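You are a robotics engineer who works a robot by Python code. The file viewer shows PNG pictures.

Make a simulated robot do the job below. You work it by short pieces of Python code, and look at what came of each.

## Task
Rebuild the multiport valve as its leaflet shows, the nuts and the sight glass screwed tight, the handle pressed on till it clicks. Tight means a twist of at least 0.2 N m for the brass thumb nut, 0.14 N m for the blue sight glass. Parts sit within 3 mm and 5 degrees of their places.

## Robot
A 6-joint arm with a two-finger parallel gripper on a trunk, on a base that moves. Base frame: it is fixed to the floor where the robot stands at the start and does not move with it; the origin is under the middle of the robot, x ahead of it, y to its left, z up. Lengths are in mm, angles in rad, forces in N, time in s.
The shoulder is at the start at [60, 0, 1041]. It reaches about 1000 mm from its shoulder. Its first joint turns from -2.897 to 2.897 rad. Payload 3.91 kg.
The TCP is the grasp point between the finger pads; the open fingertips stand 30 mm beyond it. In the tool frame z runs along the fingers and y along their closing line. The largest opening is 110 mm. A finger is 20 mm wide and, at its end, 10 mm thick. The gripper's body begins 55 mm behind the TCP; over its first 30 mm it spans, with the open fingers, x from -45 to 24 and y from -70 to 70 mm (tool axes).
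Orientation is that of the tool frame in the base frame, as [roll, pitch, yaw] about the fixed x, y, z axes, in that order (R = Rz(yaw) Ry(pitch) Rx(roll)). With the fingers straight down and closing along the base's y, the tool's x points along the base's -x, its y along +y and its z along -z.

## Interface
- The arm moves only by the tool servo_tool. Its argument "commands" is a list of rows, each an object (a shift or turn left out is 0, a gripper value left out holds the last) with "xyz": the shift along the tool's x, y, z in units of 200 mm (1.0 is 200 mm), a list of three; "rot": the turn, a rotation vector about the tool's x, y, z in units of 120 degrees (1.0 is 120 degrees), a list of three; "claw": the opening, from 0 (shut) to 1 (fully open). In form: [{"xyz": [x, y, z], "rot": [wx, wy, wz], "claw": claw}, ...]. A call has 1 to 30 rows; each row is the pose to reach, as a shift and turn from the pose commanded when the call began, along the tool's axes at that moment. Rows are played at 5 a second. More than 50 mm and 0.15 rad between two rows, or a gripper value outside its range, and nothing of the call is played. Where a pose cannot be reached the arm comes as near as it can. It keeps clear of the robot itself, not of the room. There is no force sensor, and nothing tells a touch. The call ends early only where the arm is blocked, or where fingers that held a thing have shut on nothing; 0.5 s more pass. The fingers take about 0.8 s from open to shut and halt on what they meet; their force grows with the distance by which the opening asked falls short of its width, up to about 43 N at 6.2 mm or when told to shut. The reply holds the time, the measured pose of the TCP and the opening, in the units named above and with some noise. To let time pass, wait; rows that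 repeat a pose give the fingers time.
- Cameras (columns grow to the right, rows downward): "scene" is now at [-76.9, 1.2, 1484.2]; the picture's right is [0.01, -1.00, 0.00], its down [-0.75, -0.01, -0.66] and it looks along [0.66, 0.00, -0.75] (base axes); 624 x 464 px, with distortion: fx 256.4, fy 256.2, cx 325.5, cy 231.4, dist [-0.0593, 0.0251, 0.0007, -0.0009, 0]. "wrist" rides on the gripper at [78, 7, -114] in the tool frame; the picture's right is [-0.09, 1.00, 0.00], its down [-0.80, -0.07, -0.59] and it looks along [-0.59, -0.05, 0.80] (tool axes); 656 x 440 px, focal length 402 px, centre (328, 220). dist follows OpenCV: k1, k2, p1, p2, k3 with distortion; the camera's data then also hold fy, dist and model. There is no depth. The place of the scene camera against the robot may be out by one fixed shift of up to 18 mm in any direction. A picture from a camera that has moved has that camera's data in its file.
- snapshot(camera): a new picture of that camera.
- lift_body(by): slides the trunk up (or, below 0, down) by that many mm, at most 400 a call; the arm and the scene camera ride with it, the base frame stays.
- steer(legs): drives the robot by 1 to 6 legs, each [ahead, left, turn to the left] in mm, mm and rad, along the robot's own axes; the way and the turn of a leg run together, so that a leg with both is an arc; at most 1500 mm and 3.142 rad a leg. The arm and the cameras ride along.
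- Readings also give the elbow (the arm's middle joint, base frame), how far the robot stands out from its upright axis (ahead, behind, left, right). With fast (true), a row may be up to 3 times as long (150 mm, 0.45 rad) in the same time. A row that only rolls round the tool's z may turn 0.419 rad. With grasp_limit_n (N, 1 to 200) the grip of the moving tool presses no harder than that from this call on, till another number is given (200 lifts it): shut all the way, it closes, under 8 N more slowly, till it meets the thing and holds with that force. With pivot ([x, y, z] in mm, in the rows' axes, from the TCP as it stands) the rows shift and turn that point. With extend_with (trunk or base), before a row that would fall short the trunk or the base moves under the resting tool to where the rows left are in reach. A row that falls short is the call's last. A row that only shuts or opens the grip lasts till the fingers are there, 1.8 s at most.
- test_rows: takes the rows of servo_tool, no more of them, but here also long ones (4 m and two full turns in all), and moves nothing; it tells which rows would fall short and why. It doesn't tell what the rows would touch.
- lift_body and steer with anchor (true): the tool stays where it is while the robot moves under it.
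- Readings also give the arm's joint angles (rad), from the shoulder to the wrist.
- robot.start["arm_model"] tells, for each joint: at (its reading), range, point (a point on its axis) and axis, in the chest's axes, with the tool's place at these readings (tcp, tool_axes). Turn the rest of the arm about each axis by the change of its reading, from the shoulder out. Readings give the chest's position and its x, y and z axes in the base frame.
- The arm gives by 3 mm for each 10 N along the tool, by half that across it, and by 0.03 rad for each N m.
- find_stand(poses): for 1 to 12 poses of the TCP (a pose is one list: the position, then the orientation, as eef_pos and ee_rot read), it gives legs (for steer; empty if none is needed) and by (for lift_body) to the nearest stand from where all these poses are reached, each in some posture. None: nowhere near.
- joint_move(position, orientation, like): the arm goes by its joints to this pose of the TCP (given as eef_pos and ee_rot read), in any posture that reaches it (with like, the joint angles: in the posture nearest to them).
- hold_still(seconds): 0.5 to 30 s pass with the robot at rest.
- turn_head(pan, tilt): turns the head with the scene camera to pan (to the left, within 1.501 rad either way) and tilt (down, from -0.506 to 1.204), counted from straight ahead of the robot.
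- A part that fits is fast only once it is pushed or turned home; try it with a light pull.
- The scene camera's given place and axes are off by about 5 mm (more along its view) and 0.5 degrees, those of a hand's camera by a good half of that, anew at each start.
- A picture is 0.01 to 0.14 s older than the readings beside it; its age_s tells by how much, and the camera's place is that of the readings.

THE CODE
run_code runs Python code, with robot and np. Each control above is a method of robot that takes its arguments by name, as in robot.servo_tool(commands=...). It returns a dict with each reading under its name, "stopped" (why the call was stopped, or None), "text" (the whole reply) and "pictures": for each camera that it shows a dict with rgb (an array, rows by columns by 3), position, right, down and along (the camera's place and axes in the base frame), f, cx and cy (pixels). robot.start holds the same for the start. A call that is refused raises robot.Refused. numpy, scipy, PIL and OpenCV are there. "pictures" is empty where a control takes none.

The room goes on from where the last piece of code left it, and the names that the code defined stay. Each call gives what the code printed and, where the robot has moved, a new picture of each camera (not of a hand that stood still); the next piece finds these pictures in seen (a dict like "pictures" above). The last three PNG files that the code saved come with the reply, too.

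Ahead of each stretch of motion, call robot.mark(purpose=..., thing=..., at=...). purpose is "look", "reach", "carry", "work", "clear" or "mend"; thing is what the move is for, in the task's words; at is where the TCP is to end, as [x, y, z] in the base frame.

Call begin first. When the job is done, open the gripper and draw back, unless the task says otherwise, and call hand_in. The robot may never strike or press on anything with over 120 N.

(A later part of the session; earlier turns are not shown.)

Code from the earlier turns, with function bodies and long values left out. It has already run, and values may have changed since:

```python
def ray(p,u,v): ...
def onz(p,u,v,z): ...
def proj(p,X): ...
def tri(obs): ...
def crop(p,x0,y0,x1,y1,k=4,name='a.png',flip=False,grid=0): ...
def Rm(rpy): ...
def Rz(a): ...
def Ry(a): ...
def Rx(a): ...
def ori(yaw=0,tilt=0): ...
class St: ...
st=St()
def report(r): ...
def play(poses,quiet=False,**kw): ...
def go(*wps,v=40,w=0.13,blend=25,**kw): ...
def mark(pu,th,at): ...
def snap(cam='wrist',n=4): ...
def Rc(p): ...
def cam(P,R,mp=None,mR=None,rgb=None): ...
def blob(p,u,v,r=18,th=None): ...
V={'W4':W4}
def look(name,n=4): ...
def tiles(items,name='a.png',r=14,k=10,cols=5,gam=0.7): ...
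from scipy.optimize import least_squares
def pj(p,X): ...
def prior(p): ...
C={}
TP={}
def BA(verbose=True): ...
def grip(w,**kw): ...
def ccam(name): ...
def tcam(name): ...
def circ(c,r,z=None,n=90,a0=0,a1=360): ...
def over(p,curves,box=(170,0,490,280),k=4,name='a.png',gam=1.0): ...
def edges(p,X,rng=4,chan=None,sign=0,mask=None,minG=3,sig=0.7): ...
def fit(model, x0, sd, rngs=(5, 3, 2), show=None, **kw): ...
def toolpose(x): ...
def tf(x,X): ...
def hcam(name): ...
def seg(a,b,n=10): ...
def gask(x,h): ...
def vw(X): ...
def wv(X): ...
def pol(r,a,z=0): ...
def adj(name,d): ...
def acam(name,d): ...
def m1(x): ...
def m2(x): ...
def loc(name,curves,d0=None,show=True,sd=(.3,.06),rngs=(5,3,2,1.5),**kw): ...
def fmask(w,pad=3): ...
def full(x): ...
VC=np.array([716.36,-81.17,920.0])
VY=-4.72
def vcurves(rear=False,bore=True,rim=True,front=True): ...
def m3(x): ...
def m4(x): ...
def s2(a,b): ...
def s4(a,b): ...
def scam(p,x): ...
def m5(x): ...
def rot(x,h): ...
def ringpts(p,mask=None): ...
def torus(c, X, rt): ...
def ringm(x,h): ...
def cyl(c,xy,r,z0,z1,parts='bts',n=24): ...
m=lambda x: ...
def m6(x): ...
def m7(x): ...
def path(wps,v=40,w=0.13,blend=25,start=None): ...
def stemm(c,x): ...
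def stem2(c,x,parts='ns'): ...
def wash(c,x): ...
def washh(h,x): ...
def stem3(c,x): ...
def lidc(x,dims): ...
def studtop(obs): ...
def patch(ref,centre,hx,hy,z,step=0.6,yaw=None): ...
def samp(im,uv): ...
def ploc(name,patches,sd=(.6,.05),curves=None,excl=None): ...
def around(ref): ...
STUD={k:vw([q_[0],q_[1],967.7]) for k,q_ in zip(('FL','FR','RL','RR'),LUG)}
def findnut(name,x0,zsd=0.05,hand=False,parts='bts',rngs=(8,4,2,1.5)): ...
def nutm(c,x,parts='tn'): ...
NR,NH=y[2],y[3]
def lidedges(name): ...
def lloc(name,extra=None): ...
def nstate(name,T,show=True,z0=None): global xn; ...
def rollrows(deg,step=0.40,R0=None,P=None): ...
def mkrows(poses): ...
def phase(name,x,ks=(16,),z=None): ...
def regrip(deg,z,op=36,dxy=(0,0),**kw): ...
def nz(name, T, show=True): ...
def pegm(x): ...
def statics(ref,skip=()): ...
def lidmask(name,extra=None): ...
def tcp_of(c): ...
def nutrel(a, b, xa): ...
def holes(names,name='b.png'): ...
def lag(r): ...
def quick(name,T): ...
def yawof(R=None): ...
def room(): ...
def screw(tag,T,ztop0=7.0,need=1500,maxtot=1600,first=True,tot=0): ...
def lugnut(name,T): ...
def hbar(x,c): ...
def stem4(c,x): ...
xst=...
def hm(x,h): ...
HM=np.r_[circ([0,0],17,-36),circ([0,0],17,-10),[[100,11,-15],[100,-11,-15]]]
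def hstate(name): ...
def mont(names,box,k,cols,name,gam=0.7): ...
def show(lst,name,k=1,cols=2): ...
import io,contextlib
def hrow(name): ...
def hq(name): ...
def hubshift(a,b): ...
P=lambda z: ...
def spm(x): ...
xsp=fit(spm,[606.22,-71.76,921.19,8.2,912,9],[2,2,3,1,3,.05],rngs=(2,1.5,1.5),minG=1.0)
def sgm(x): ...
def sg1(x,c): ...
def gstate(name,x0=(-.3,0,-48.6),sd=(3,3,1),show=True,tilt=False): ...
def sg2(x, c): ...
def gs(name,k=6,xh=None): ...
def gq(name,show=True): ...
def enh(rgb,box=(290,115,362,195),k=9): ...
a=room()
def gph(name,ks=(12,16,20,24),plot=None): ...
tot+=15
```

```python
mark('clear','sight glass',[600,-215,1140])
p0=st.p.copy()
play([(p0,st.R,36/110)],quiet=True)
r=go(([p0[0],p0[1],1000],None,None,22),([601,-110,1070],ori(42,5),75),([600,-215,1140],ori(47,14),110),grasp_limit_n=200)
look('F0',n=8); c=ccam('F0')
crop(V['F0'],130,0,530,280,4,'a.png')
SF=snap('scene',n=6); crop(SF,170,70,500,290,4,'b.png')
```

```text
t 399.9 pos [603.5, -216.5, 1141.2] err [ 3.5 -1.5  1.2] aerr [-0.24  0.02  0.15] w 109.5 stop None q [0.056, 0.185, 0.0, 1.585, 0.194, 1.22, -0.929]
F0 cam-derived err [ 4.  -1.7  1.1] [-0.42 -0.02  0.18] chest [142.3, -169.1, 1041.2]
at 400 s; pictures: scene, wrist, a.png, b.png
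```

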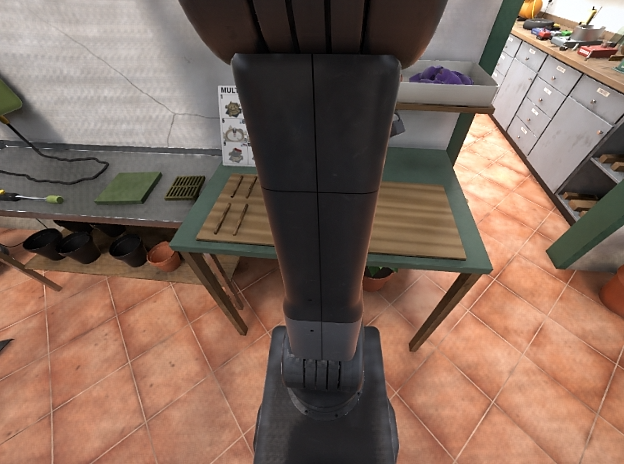

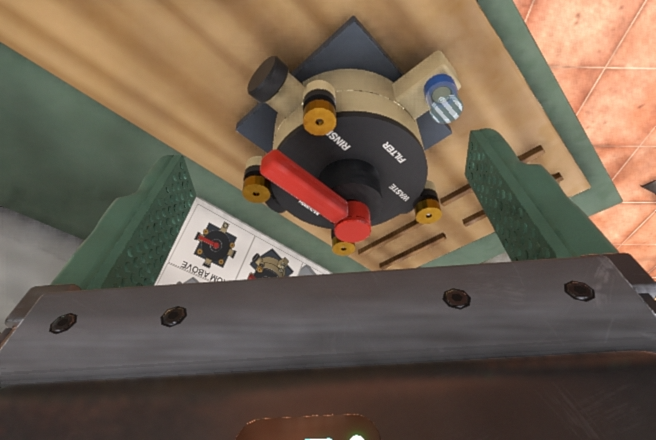

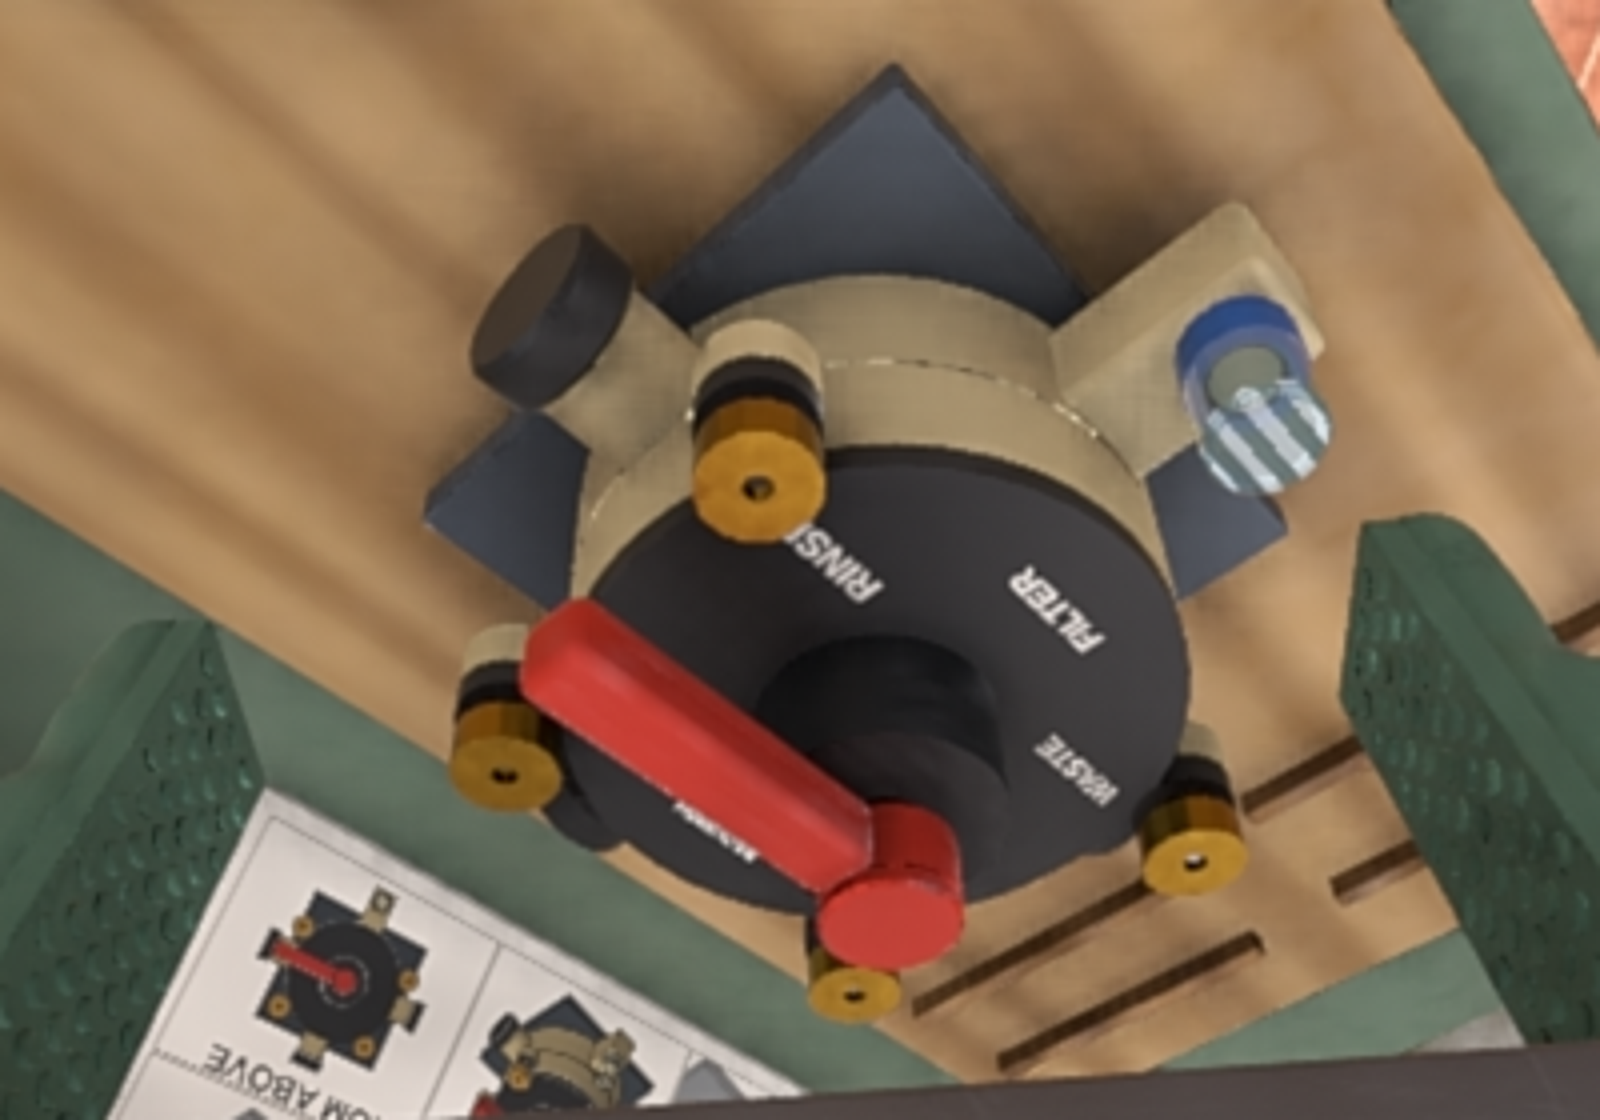

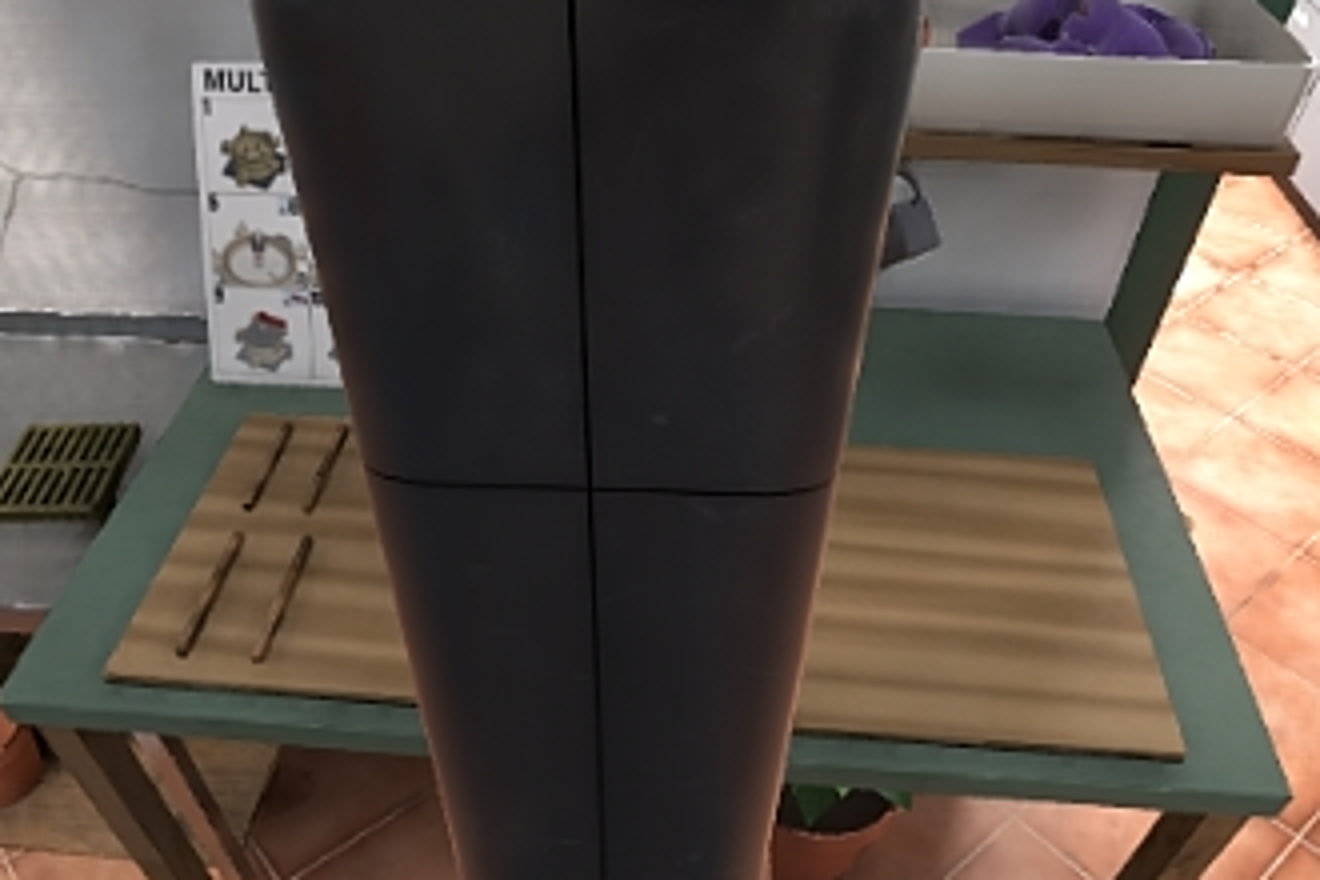

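```python
c=ccam('F0')
L=[circ(VC,76.13,953.4,40,150,225),circ(VC,76.13,953.4,20,95,145),circ(VC,76.13,953.4,12,255,280)]+[circ(STUD[k],NR,970.5,30) for k in STUD]
loc('F0',L,show=False,sd=(.8,.1),rngs=(4,2.5,1.5),minG=1.0); c=C['F0']
def hw(x): # dz, yaw
    z0=995.2+x[0]; T=lambda X:np.array(X)@Rz(x[1]).T+[xst[0],xst[1],z0]
    return cyl(c,xst[:2],15.4,z0,z0+23.2,'bt')+[(c,T(seg([25,8,18],[90,8,18],25))),(c,T(seg([25,-8,1.5],[90,-8,1.5],25)))]
x=fit(hw,[0,-95],[3,5],rngs=(5,3,2),chan=(1,-1,0))
print('hub dz',x[0],'bar yaw minus target',x[1]-(VY-90))
y=fit(lambda y:sg1([xsp[0],xsp[1],y[0]],c),[911.1],[3],rngs=(3,2,1.5)); print('glass bottom',y,'block top',xsp[4])
over(c,L+[m[1] for m in hw(x)]+[m[1] for m in sg1([xsp[0],xsp[1],y[0]],c)],(220,40,480,270),5)
# the handle just after release (H25), seen from above
with contextlib.redirect_stdout(io.StringIO()):
    lloc('H25',HM+[0,0,-21])
c2=C['H25']
def hw2(x):
    z0=995.2+x[0]; T=lambda X:np.array(X)@Rz(x[1]).T+[xst[0]+x[3],xst[1],z0]
    return cyl(c2,xst[:2]+[x[3],0],15.4,z0,z0+22.7,'bt')+[(c2,T(seg([20,s*x[2],18],[70,s*x[2],18],25))) for s in(1,-1)]
x=fit(hw2,[0,-95,8.5,0],[3,5,1,1],rngs=(5,3,2),chan=(1,-1,0)); print('H25: hub dz',x[0],'bar yaw minus target',x[1]-(VY-90))
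```

```text
fit [-0.48 -1.24  0.22  0.14  0.    0.11] n 174 med 0.25
F0 true [ 603.26 -217.83 1141.39] minus cmd [ 3.26 -2.83  1.39] [-0.19  0.    0.28]
fit [ -3.39 -94.79] n 88 med 0.19
hub dz -3.387055421540304 bar yaw minus target -0.07339419589769136
fit [911.36] n 57 med 0.39
glass bottom [911.35538697] block top 911.1099649440768
fit [  0.4  -95.11   8.57  -0.47] n 89 med 0.32
H25: hub dz 0.40343402788381677 bar yaw minus target -0.38748616635787414
at 400 s; pictures: a.png
```

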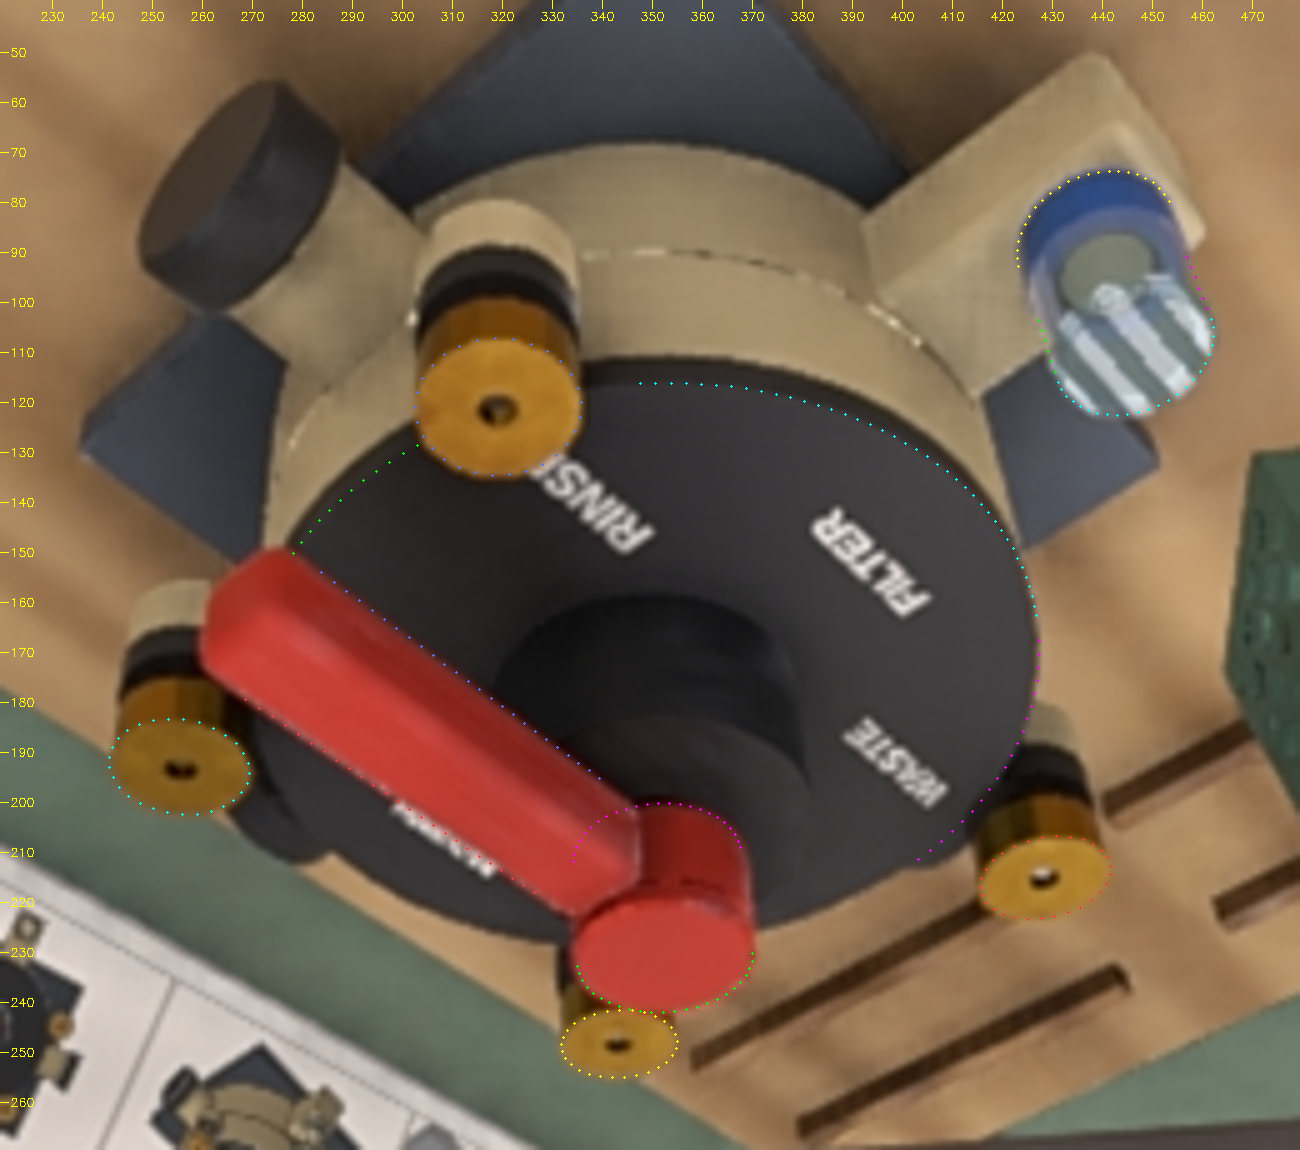

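```python
def hj(x): return cyl(c,x[:2],x[4],x[2],x[2]+x[3],'bts')+cyl(c2,x[:2],x[4],x[2],x[2]+x[3],'bts')
x=fit(hj,[716.4,-81,993.5,23,15.4],[3,3,4,1,.5],rngs=(5,3,2),chan=(1,-1,0)); print('hub',x,'rel stem top',x[:3]-xst[:3],'rel VC',x[:2]-VC[:2])
def bj(b): return [m for cc in(c,c2) for m in cyl(cc,b[:2],b[4],b[2],b[3],'bn')]
b=fit(bj,[716.4,-81,953.4,985,30],[2,2,2,3,1],rngs=(4,2.5,1.5),minG=0.5); print('boss',b)
over(c,[m[1] for m in hj(x)+bj(b) if m[0] is c],(290,140,410,260),8,gam=0.6)
over(c2,[m[1] for m in hj(x)+bj(b) if m[0] is c2],(250,30,410,210),6,'b.png',gam=0.6)
```

```text
fit [715.55 -81.7  993.69  21.89  16.02] n 104 med 0.12
hub [715.54786632 -81.69647122 993.68670706  21.8855015   16.01793842] rel stem top [ -0.90355289  -1.22123446 -17.34798453] rel VC [-0.81213368 -0.52647122]
fit [716.42 -81.47 953.23 985.19  29.94] n 82 med 0.22
boss [716.41693498 -81.46748413 953.22917371 985.1944053   29.93918832]
at 400 s; pictures: a.png, b.png
```

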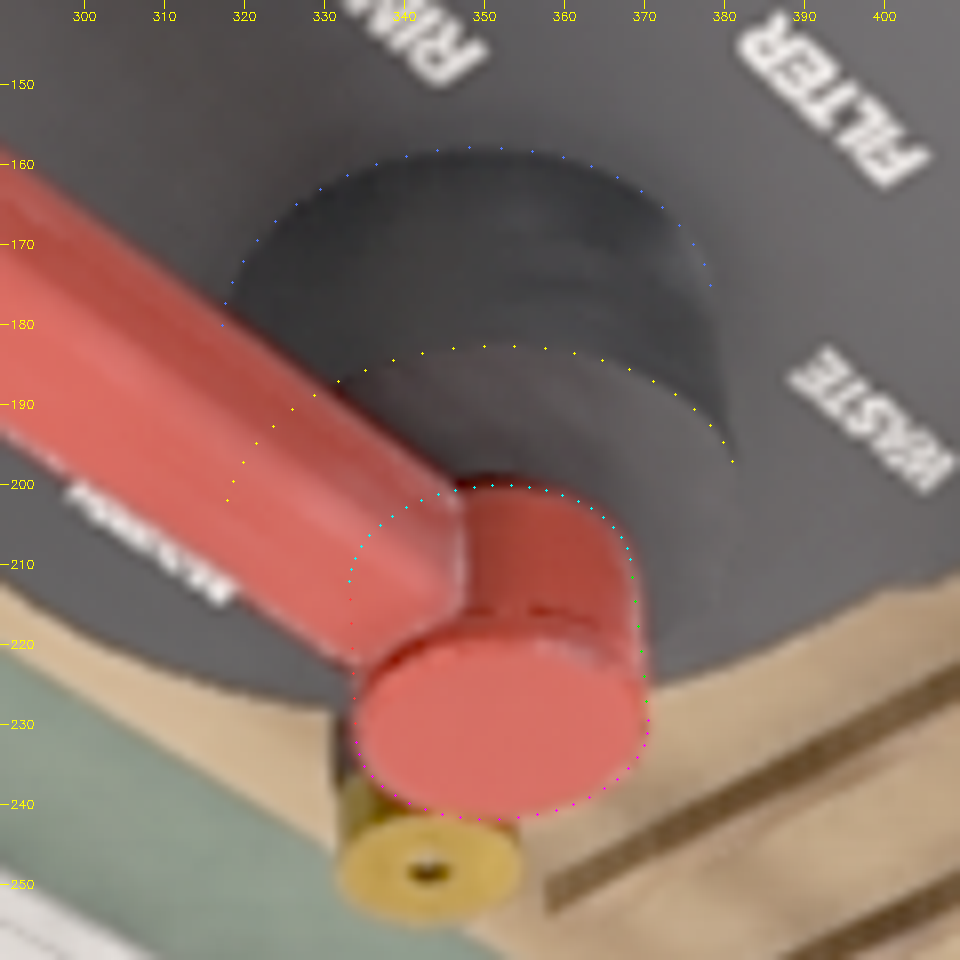

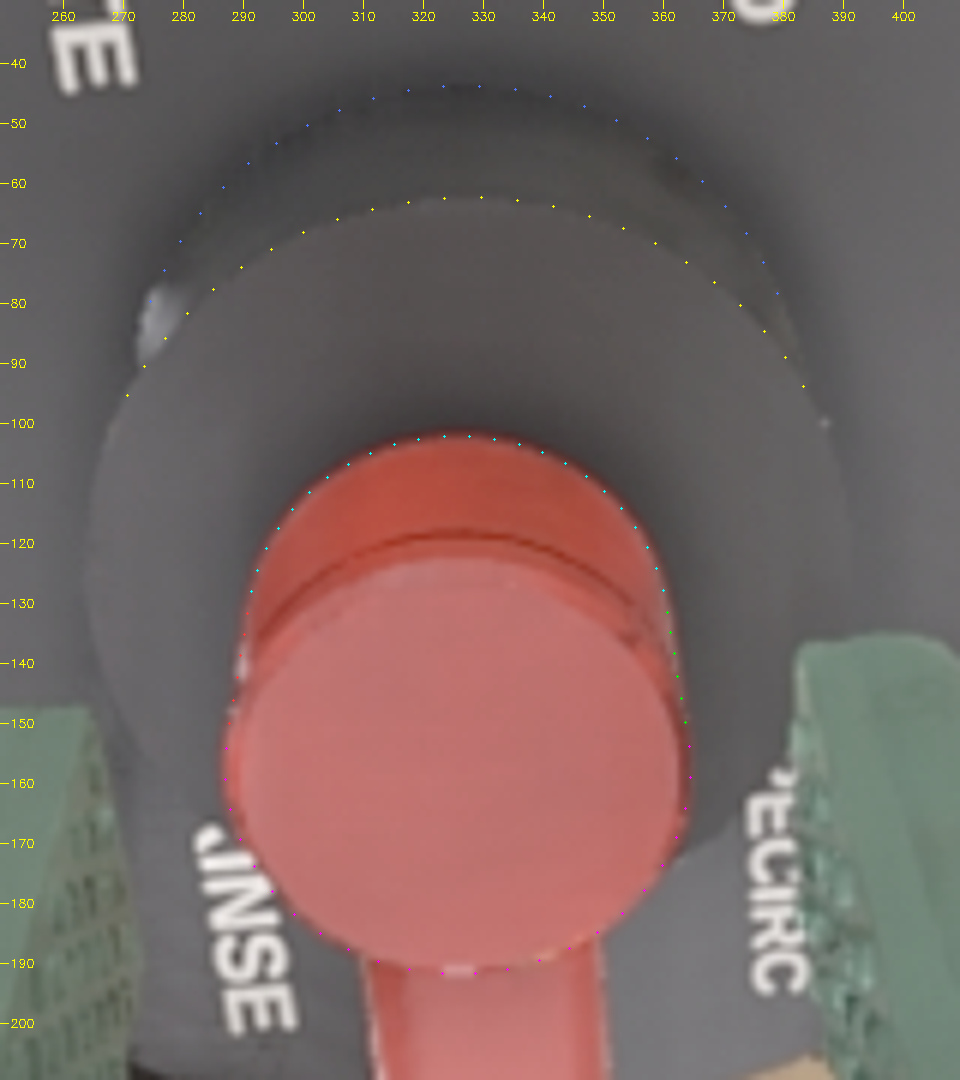

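Request:
hand_in()

```text
Handed in.
```

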